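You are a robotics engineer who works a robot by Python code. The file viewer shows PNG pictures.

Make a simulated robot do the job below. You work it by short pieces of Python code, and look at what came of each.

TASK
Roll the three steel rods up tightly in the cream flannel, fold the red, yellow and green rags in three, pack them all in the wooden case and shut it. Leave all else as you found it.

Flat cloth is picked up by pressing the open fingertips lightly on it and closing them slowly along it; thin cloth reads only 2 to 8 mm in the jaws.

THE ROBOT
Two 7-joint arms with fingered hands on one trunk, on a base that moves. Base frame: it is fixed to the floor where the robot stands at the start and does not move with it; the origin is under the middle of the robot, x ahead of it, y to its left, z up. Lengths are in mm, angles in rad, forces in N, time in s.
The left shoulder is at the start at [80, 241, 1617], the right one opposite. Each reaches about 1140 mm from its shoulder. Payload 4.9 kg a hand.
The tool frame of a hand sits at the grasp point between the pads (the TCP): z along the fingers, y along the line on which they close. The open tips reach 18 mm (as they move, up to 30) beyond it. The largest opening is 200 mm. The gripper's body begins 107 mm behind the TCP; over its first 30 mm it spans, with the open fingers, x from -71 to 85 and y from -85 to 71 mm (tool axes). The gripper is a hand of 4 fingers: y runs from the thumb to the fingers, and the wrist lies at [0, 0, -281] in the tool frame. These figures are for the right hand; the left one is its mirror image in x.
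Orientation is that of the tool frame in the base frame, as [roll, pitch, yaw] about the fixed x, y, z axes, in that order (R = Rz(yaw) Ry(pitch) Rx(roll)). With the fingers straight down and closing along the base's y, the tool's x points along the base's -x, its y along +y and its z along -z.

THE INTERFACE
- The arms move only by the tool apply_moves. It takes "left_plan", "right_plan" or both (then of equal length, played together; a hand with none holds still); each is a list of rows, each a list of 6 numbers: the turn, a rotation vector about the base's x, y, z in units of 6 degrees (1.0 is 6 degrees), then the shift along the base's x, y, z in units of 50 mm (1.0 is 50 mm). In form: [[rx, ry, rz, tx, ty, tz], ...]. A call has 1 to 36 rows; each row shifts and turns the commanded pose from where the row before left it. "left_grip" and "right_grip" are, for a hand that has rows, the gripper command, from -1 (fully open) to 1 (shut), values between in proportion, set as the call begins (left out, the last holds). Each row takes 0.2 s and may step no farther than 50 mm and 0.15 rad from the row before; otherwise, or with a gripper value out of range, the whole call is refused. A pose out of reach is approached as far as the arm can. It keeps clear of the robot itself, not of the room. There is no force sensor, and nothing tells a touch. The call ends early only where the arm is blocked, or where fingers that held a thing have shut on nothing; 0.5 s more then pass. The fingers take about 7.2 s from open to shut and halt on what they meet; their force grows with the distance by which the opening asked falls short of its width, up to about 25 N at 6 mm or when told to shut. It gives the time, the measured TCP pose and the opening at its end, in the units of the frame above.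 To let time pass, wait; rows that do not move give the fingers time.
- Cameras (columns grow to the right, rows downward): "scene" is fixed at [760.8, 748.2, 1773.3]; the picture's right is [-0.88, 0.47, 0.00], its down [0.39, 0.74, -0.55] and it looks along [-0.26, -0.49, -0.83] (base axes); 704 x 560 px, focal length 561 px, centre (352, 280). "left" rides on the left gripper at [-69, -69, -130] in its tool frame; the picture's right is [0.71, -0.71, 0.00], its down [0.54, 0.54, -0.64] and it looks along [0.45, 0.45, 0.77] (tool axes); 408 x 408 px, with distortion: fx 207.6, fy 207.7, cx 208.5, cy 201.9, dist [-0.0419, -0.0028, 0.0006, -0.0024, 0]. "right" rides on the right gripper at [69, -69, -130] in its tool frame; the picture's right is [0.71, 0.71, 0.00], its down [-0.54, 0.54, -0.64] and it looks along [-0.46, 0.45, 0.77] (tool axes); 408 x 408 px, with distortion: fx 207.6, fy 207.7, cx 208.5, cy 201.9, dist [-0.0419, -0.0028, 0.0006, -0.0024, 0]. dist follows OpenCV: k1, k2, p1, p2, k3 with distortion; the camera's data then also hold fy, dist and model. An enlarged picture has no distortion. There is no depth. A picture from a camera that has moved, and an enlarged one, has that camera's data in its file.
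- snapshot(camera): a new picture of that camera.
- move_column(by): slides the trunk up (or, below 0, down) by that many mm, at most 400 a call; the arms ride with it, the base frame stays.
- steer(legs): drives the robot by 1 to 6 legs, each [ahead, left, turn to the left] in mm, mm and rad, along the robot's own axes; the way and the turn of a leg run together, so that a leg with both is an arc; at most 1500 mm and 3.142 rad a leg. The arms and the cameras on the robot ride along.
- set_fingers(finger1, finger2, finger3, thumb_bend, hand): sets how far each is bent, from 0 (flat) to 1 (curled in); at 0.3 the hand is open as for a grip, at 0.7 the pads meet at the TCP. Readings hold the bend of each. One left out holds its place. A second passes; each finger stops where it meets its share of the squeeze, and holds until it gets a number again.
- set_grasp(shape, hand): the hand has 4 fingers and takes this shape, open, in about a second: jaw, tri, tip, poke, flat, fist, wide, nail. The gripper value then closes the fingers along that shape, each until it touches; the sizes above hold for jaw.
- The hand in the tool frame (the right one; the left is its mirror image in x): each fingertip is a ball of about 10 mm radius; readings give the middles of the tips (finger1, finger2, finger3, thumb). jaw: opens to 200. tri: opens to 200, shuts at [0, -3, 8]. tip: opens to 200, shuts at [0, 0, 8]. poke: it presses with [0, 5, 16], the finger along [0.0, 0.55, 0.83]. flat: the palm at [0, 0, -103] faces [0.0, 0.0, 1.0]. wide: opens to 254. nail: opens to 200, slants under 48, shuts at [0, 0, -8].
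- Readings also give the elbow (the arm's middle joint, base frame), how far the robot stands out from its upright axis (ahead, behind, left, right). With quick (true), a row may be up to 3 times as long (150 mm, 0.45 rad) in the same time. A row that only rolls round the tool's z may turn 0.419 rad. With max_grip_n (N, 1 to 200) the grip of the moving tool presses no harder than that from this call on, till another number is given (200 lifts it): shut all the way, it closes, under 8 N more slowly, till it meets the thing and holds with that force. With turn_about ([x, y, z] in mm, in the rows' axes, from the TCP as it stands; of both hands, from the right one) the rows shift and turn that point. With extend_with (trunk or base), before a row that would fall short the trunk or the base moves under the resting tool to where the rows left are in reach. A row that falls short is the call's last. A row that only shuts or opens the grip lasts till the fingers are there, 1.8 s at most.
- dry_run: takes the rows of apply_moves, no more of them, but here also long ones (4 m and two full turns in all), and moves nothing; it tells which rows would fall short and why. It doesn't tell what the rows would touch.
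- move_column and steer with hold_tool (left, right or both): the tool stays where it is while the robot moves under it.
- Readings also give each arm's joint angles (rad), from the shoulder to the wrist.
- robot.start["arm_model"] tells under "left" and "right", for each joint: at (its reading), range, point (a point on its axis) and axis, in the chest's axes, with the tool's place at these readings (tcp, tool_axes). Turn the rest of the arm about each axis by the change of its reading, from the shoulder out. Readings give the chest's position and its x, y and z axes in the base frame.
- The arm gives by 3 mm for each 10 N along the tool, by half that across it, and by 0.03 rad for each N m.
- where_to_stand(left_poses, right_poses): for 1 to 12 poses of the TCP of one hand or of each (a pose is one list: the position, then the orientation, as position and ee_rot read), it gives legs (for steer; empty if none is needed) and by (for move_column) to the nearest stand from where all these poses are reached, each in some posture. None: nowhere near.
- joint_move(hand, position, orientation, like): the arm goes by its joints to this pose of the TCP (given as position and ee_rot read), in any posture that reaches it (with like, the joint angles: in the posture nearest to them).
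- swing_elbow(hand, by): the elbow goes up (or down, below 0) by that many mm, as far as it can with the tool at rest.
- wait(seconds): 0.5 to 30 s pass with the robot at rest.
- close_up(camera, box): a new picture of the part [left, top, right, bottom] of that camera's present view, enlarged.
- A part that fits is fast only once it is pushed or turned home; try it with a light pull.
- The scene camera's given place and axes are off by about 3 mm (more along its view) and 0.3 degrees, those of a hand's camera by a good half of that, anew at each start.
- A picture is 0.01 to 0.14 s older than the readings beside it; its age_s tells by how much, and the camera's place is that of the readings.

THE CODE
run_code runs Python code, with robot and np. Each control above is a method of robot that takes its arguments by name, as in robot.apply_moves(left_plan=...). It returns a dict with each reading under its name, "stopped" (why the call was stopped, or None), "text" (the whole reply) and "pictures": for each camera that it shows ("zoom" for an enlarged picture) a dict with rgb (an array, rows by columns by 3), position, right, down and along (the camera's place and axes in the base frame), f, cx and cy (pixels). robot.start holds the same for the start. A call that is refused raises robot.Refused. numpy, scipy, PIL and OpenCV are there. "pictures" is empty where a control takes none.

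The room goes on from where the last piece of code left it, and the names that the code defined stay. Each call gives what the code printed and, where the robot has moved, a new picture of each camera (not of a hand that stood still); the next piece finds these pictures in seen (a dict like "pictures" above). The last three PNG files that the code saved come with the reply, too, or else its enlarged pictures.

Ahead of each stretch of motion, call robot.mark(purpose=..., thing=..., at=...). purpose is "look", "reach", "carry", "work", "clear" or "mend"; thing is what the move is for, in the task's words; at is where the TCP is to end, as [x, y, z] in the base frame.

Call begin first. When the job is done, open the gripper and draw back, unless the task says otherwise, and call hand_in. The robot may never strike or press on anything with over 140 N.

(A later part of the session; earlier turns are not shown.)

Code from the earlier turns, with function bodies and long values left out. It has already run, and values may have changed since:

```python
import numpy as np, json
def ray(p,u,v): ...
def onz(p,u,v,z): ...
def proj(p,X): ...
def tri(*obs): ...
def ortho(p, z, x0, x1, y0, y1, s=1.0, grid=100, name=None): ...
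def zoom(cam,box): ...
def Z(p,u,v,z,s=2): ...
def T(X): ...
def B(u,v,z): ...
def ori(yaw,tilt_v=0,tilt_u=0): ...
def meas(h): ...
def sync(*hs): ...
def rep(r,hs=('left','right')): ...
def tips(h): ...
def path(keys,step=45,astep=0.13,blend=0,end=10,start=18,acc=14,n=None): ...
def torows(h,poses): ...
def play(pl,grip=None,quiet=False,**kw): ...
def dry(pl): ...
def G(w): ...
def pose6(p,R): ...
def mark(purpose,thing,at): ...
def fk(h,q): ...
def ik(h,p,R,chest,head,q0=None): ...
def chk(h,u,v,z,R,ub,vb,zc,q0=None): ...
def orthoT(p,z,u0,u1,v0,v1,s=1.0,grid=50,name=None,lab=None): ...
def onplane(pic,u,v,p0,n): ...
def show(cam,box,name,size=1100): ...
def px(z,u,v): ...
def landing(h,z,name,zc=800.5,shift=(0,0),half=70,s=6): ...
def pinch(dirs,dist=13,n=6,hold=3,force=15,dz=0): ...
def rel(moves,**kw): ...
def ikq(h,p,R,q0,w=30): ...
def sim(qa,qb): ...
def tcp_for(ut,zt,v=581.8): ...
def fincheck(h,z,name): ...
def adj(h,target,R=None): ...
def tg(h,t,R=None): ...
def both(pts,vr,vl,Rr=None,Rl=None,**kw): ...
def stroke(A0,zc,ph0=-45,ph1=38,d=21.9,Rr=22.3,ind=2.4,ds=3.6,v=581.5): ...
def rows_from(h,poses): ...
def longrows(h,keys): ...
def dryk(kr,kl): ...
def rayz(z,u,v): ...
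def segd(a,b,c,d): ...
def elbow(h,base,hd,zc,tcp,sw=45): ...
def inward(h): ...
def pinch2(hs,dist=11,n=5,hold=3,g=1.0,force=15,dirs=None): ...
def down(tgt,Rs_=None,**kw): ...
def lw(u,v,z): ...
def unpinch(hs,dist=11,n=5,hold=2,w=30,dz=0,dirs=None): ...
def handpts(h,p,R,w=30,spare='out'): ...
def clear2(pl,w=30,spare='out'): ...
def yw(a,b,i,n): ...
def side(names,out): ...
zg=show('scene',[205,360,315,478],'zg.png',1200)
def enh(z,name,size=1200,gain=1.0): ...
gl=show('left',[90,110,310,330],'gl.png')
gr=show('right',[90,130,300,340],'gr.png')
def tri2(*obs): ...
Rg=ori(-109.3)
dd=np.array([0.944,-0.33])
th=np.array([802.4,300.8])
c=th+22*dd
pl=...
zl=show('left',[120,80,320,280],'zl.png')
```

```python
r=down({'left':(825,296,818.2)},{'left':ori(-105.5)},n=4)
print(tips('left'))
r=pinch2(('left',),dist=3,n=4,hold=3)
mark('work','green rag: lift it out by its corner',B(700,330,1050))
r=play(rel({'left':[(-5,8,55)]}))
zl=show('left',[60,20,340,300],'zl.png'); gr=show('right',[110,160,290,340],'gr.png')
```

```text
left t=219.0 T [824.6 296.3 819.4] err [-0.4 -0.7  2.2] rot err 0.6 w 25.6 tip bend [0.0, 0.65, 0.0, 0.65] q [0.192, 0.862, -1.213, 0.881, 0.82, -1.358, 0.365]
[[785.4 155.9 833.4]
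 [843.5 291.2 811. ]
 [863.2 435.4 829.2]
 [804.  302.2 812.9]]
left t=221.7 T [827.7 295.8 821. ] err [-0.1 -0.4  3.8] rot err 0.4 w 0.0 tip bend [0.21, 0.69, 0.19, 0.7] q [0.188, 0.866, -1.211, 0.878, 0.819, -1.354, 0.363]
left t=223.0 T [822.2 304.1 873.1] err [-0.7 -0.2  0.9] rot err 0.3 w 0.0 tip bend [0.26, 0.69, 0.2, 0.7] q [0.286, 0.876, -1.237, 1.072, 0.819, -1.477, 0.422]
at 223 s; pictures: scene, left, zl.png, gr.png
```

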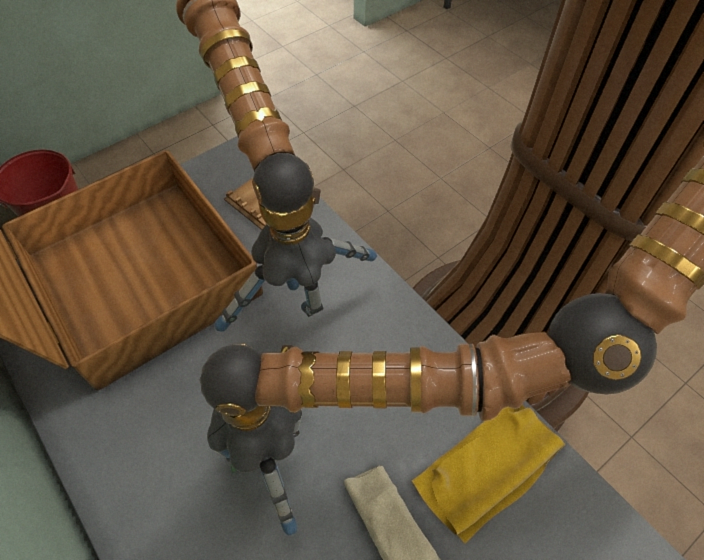

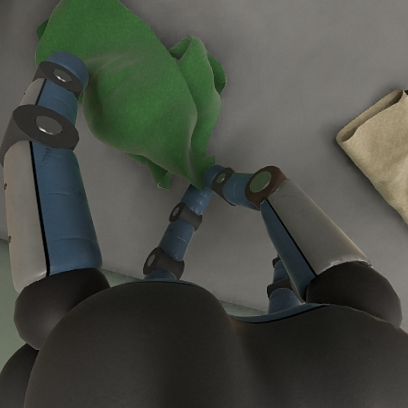

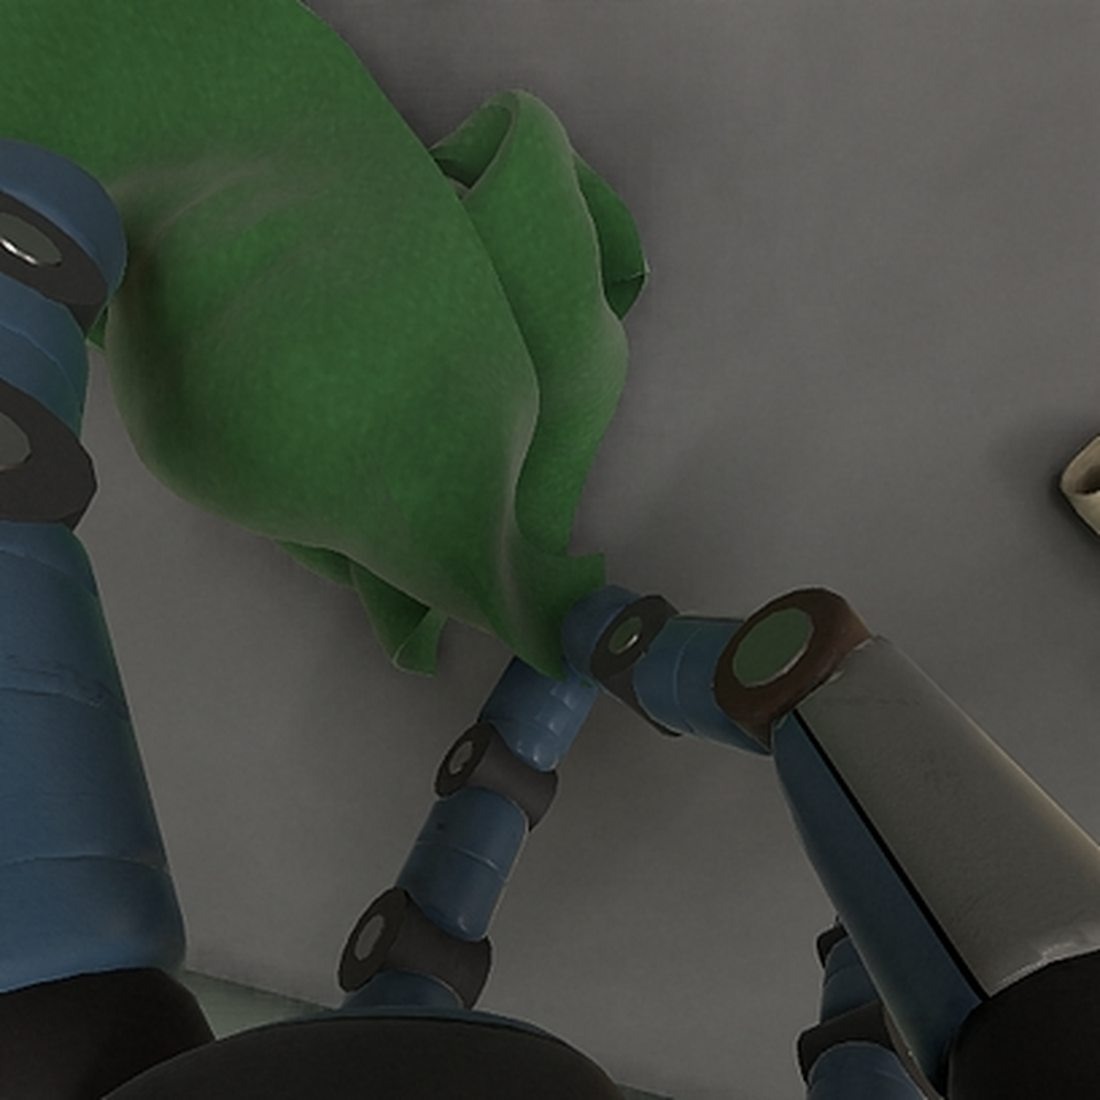

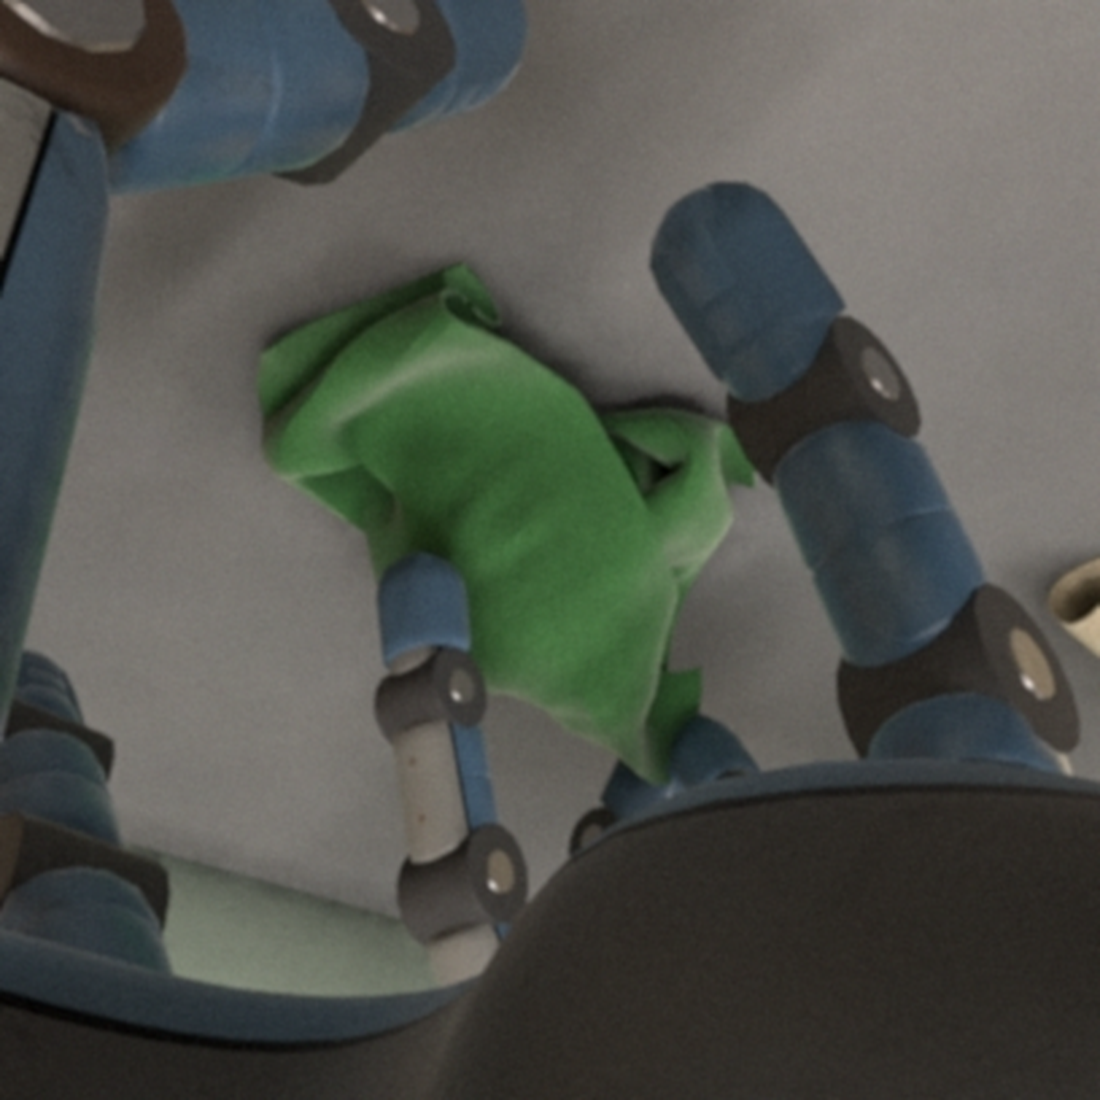

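```python
pl=path({'left':[adj('left',(790,335,960),ori(-112)),adj('left',(715,385,1060),ori(-130))]},step=35,blend=40)
print(clear2(pl)); r=play(pl)
zs=show('scene',[190,290,400,500],'zs.png')
zl=show('left',[60,40,340,320],'zl.png'); gr=show('right',[110,160,290,340],'gr.png')
```

```text
[52, 53, 60, 67, 51, 46, 50, 62, 67]
left t=225.4 T [ 715.4  385.  1059.4] err [-0.2 -0.2  0.3] rot err 0.4 w 0.0 tip bend [0.26, 0.69, 0.2, 0.7] q [0.712, 1.049, -1.457, 1.787, 1.075, -1.777, 0.291]
at 227 s; pictures: scene, left, zs.png, zl.png, gr.png
```

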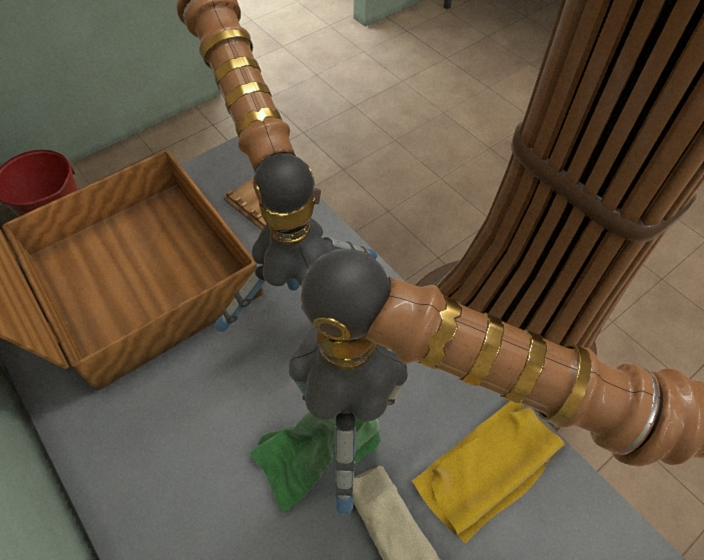

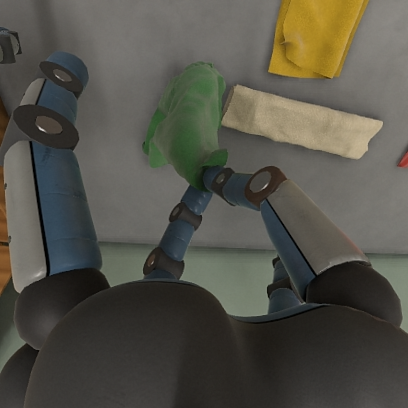

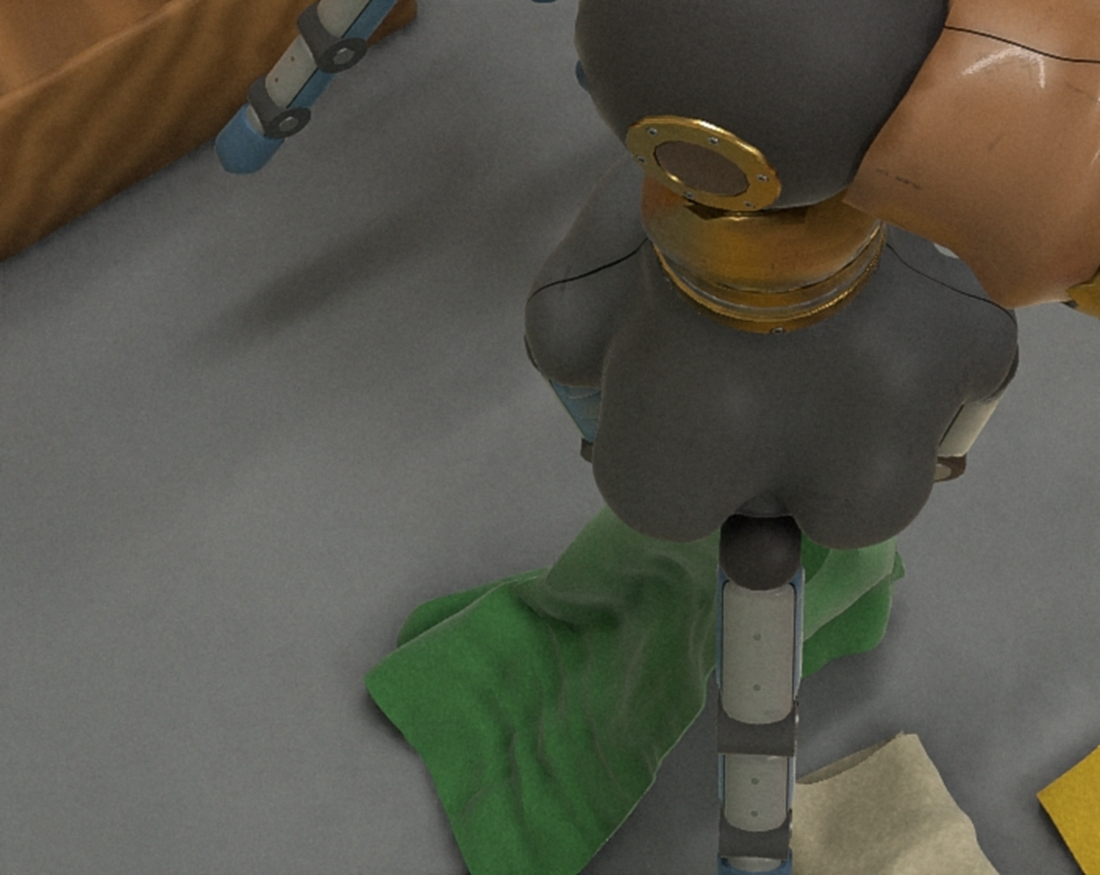

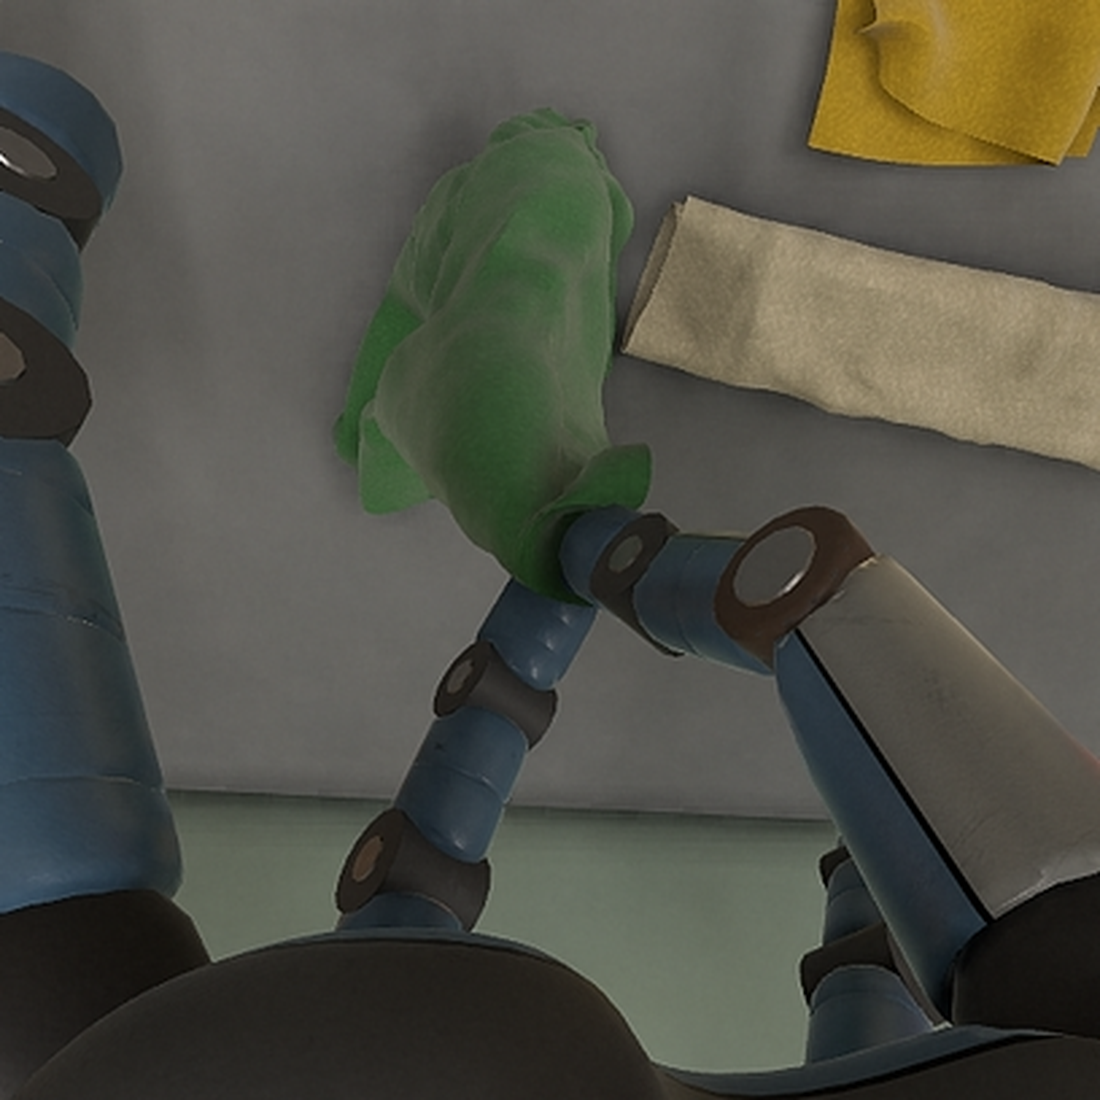

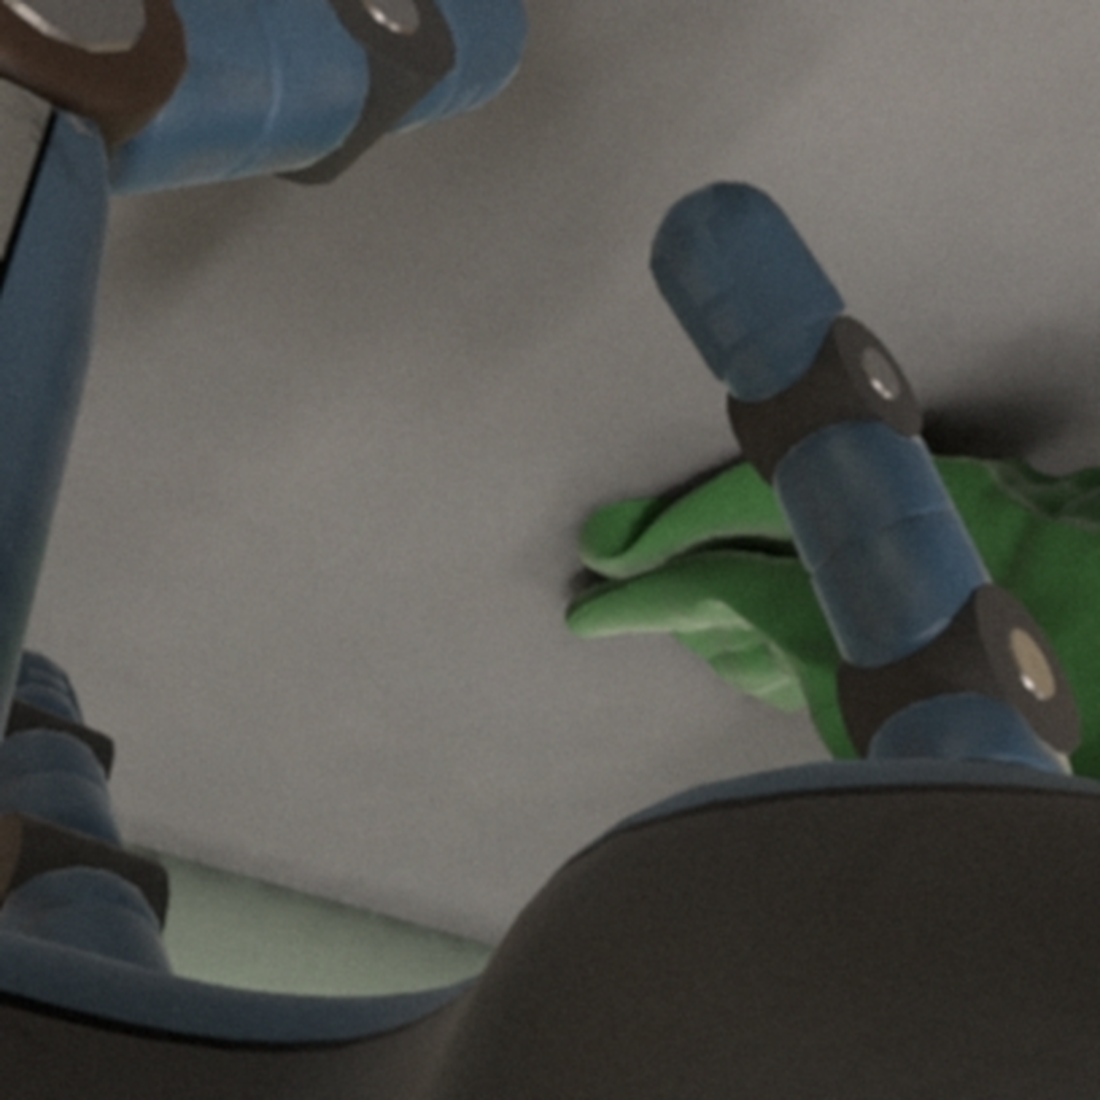

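```python
zs=show('scene',[240,400,390,520],'zs.png',1200)
gr=show('right',[190,170,340,300],'gr.png')
zl=show('left',[130,50,250,190],'zl.png')
```

```text
at 230 s; pictures: zs.png, gr.png, zl.png
```

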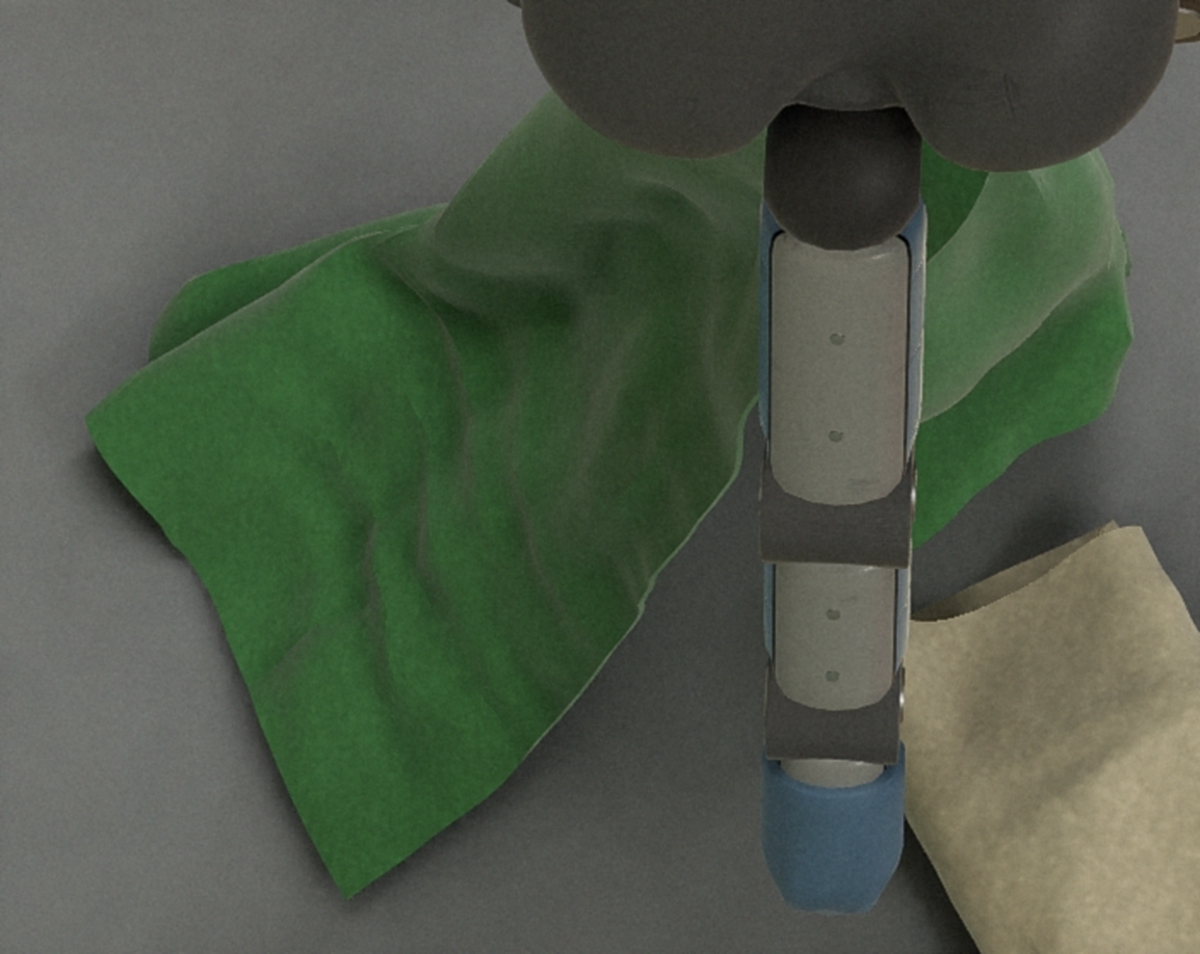

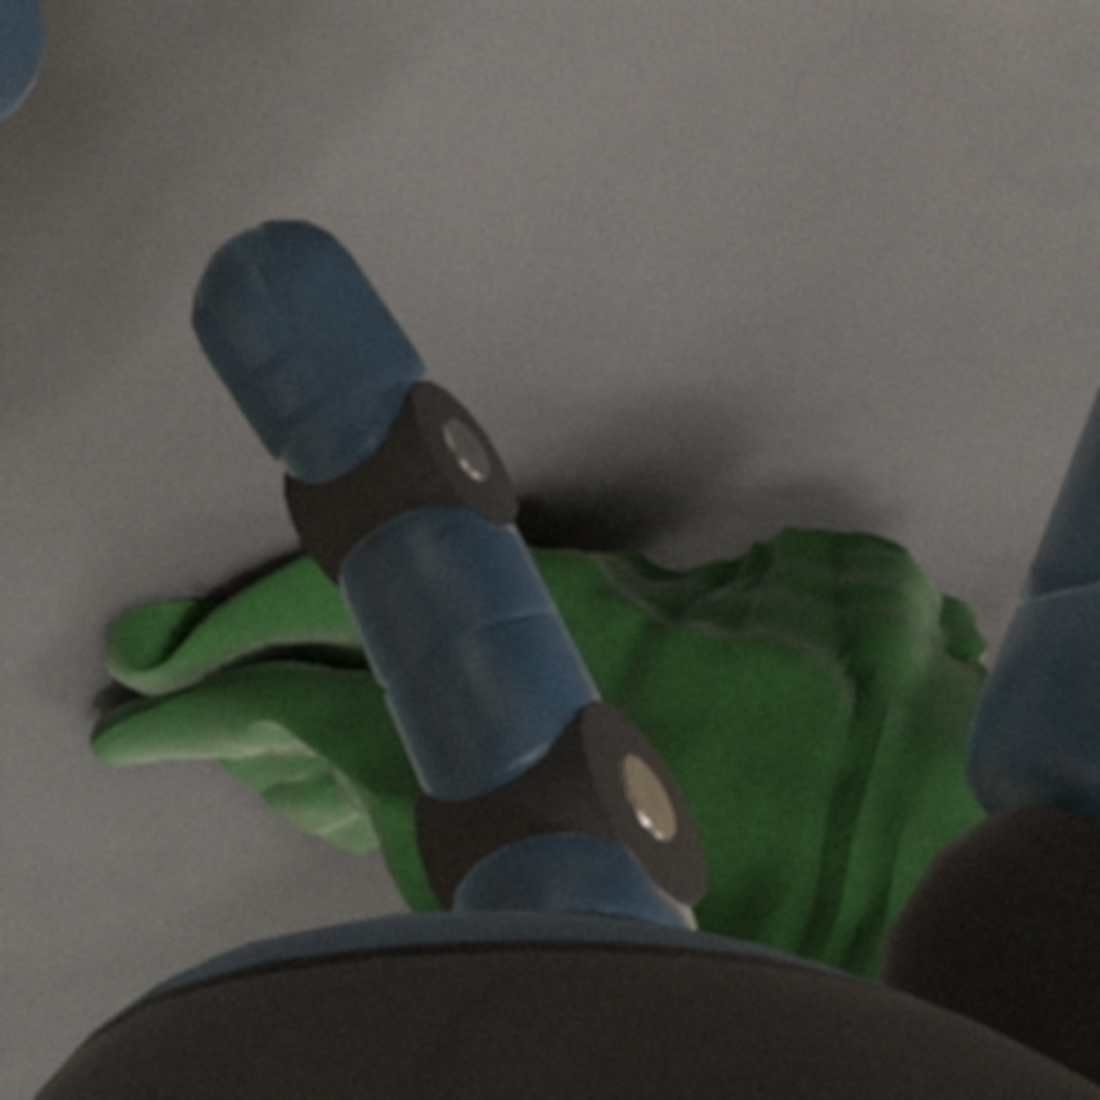

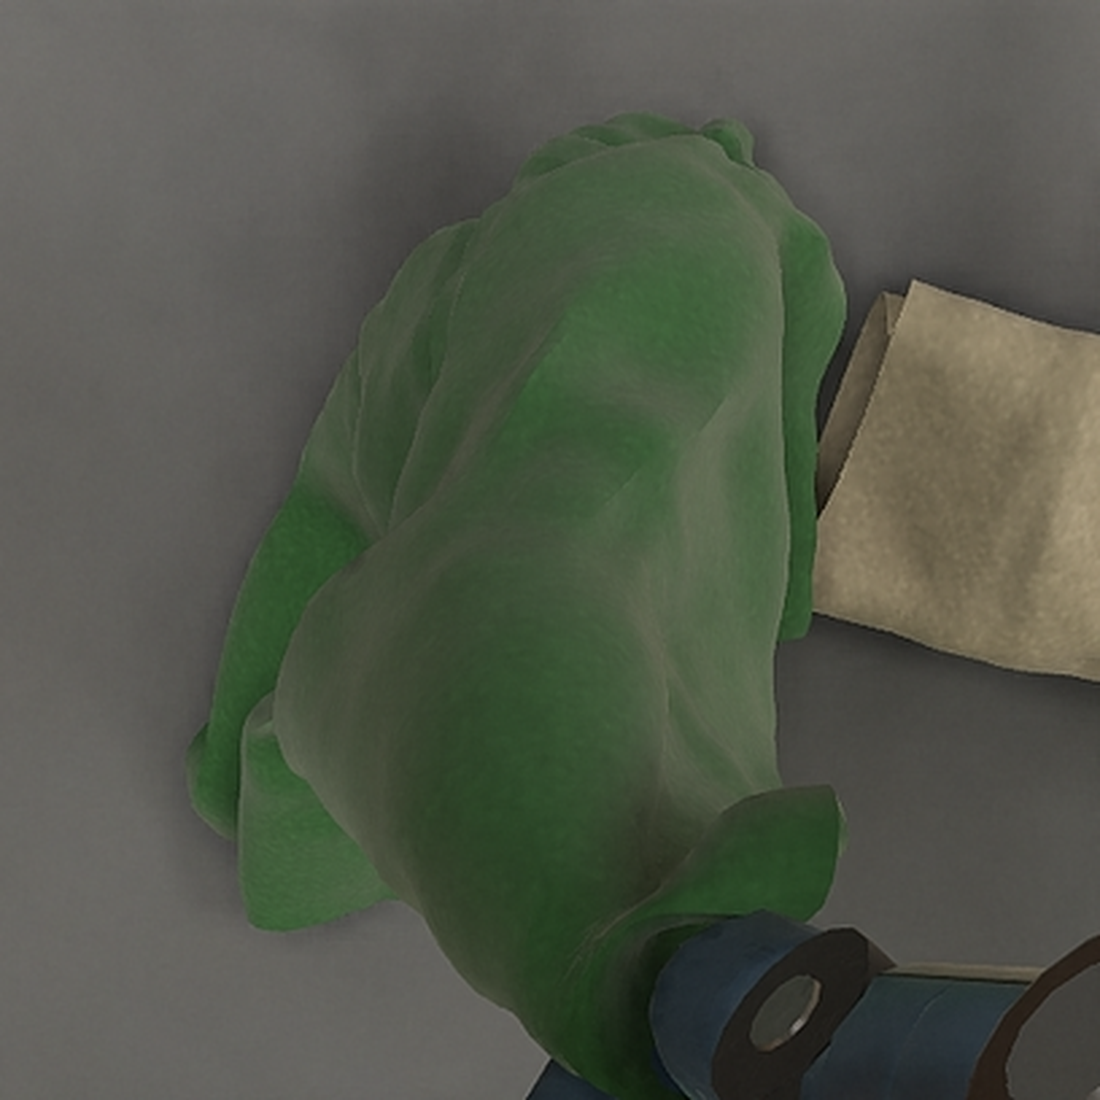

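```python
o,d=rayz(zs,348,897); print(T(o+d*(804-o[2])/d[2]))
pl=path({'left':[adj('left',(600,355,1012),ori(-114)),adj('left',(478,322,918),ori(-98))],
         'right':[tg('right',(670,115,945),ori(10)),tg('right',(705,150,950),ori(38))]},step=32,blend=50)
print(clear2(pl)); d=dry(pl)
```

```text
[850.3 387.5 804. ]
[64, 63, 72, 86, 98, 104, 110, 119, 134, 145, 150]
every row is in reach
left fingertips at the last pose, as now bent (base frame): [[419.0, 283.0, 912.0], [425.0, 399.0, 908.0], [411.0, 522.0, 914.0], [408.0, 399.0, 910.0]]
right fingertips at the last pose, as now bent (base frame): [[572.0, 160.0, 963.0], [651.0, 285.0, 942.0], [768.0, 377.0, 963.0], [689.0, 251.0, 942.0]]
at 230 s; pictures: scene
```

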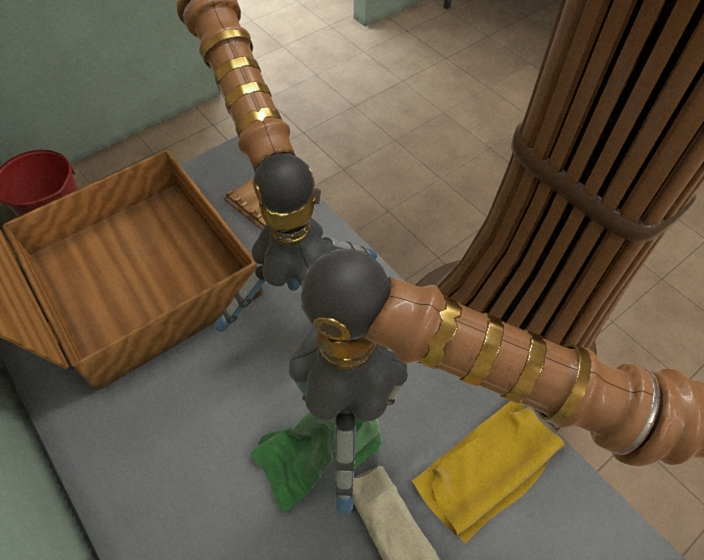

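```python
mark('work','green rag: stretch out its long edge',B(478,322,918))
r=play(pl)
zs=show('scene',[250,310,480,520],'zs.png',1200)
orthoT(zs,804,420,880,140,480,s=2.4,grid=20,name='os.png')
gr=show('right',[100,100,408,320],'gr.png')
```

```text
left t=232.8 T [477.  321.6 918.5] err [-1.3 -0.6  0.8] rot err 0.2 w 0.0 tip bend [0.26, 0.69, 0.2, 0.7] q [0.963, 0.799, -2.004, 2.166, 0.714, -1.71, 1.175]
right t=232.8 T [706.3 148.6 950. ] err [ 0.7 -0.9 -0.4] rot err 0.4 w 30.8 tip bend [0.0, 0.64, 0.0, 0.64] q [0.511, 1.447, -2.047, 1.658, 1.389, -1.112, -1.016]
at 233 s; pictures: scene, right, left, zs.png, os.png, gr.png
```

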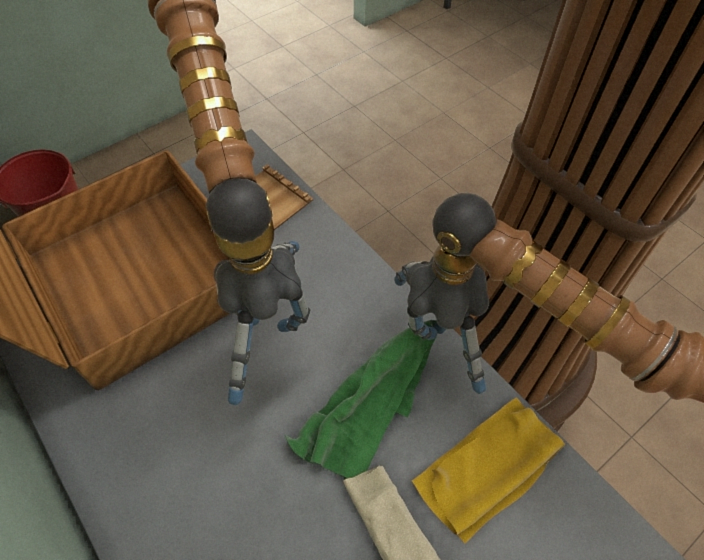

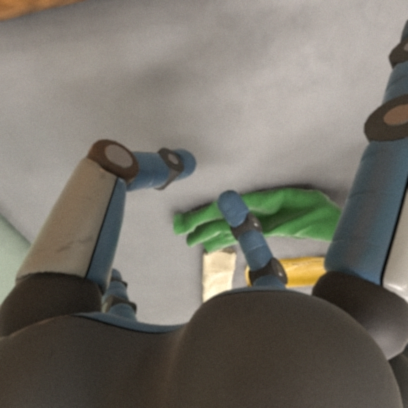

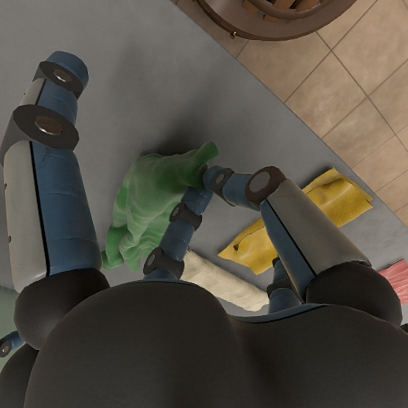

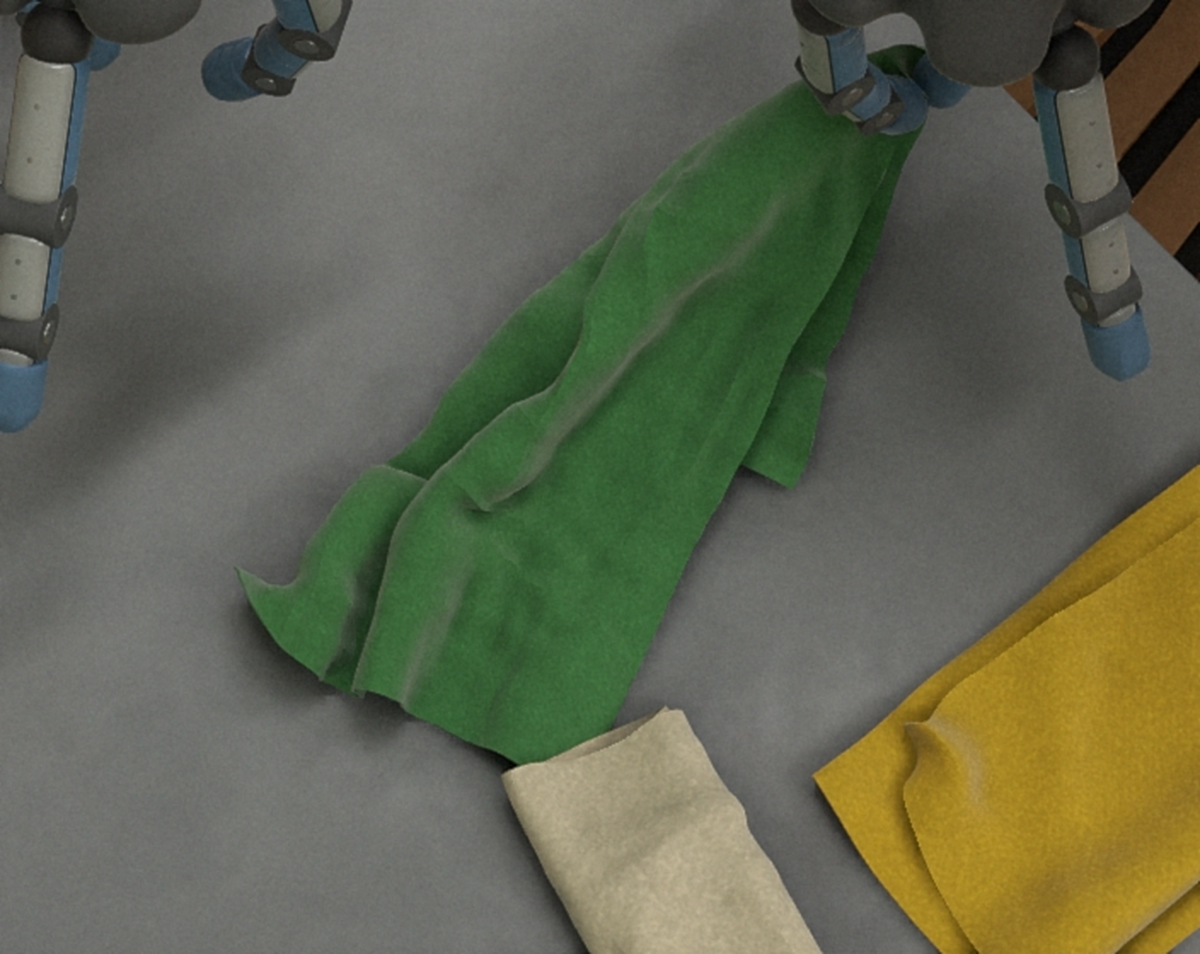

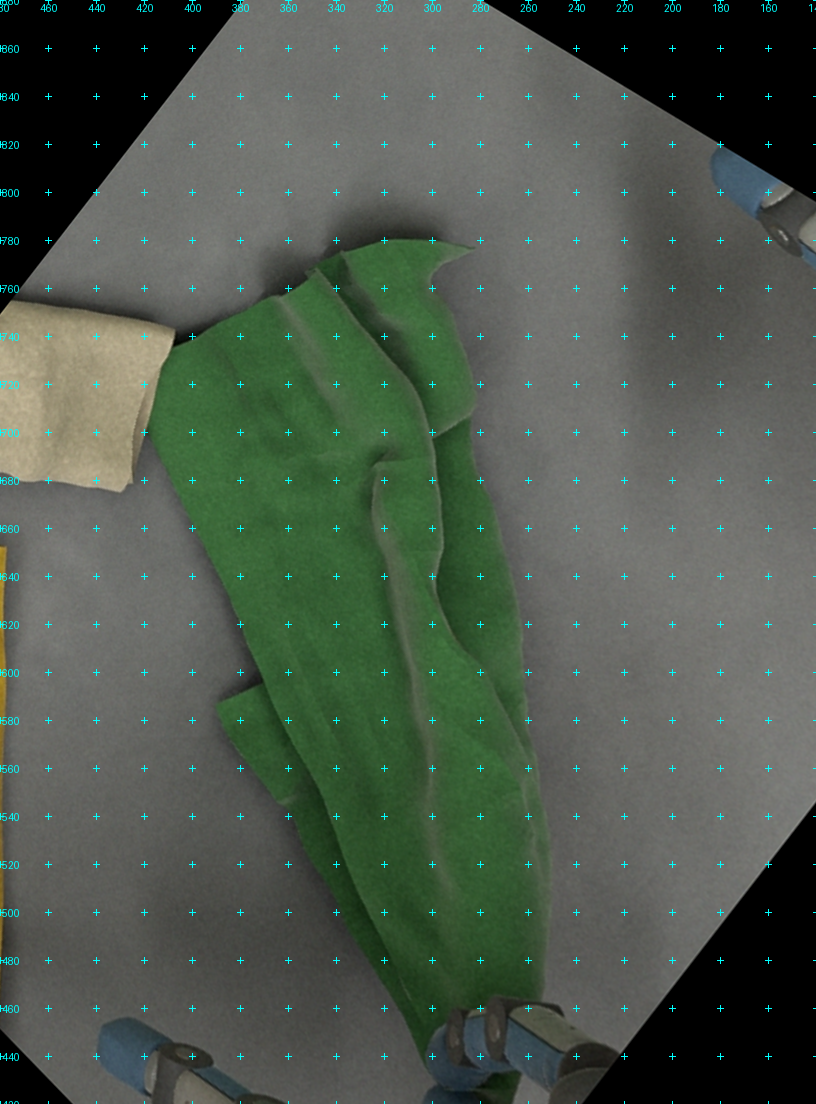

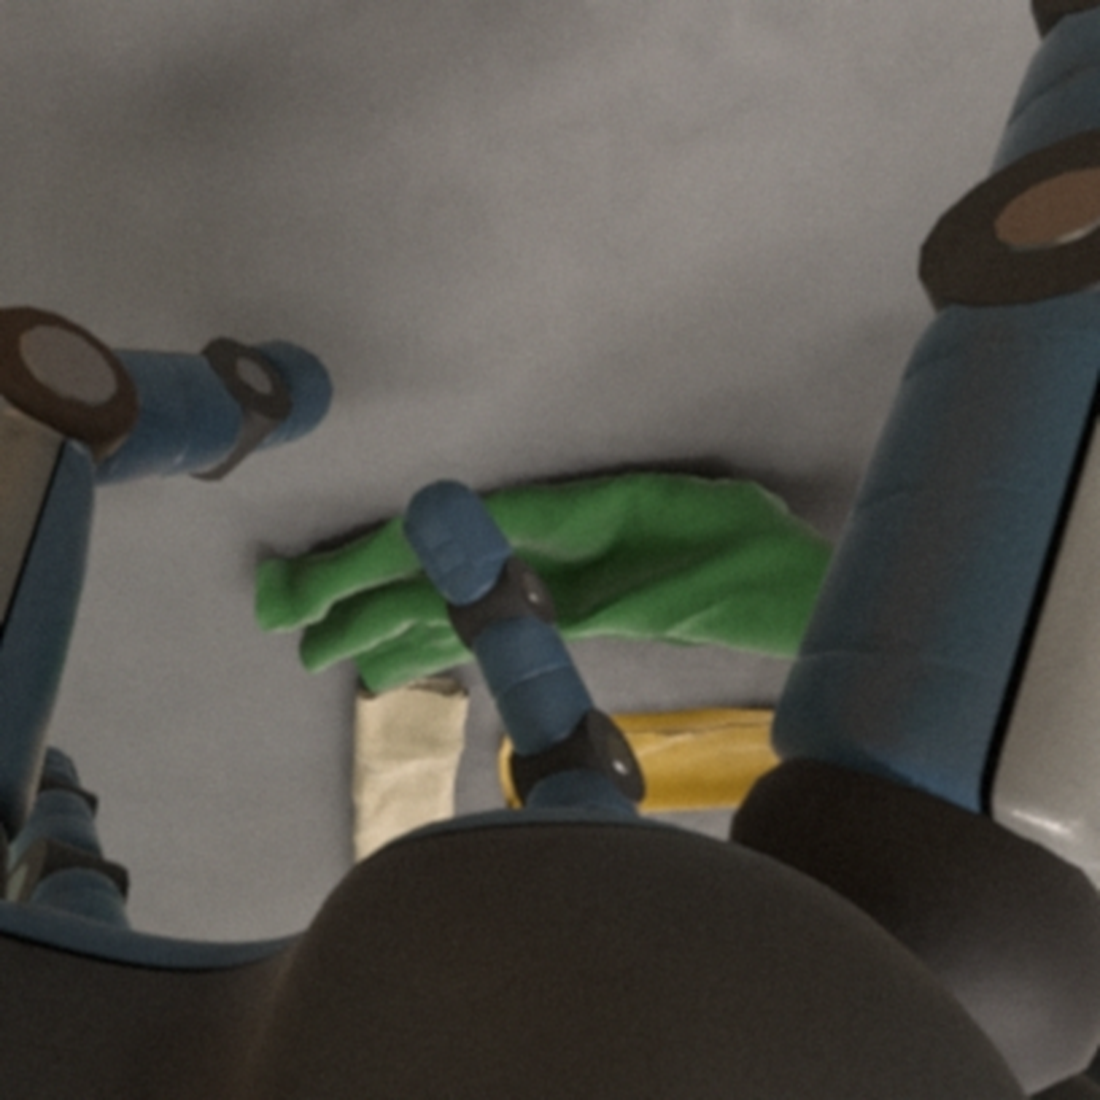

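```python
pl=path({'left':[adj('left',(474,245,910),ori(-94)),adj('left',(470,168,902),ori(-90))],
         'right':[tg('right',(725,215,945),ori(5)),tg('right',(725,285,925),ori(-30))]},step=30,blend=50,astep=0.14)
print(clear2(pl)); 
r=play(pl)
zs=show('scene',[250,290,480,500],'zs.png',1200)
gr=show('right',[60,0,408,300],'gr.png')
orthoT(gr,804,480,800,180,480,s=3,grid=20,name='or.png')
```

```text
[134, 106, 90, 58, 22, 29, 70, 80, 93, 100]
left t=235.4 T [471.2 168.3 902.2] err [-0.1 -0.2  1. ] rot err 0.4 w 0.0 tip bend [0.26, 0.69, 0.2, 0.7] q [0.508, 0.607, -1.721, 1.946, 0.614, -1.791, 1.393]
right t=235.4 T [726.2 284.3 925. ] err [ 0.6 -0.2 -0.4] rot err 0.2 w 30.8 tip bend [0.0, 0.64, 0.0, 0.64] q [0.246, 1.309, -1.915, 1.403, 1.349, -1.194, 0.202]
at 235 s; pictures: scene, right, left, zs.png, gr.png, or.png
```

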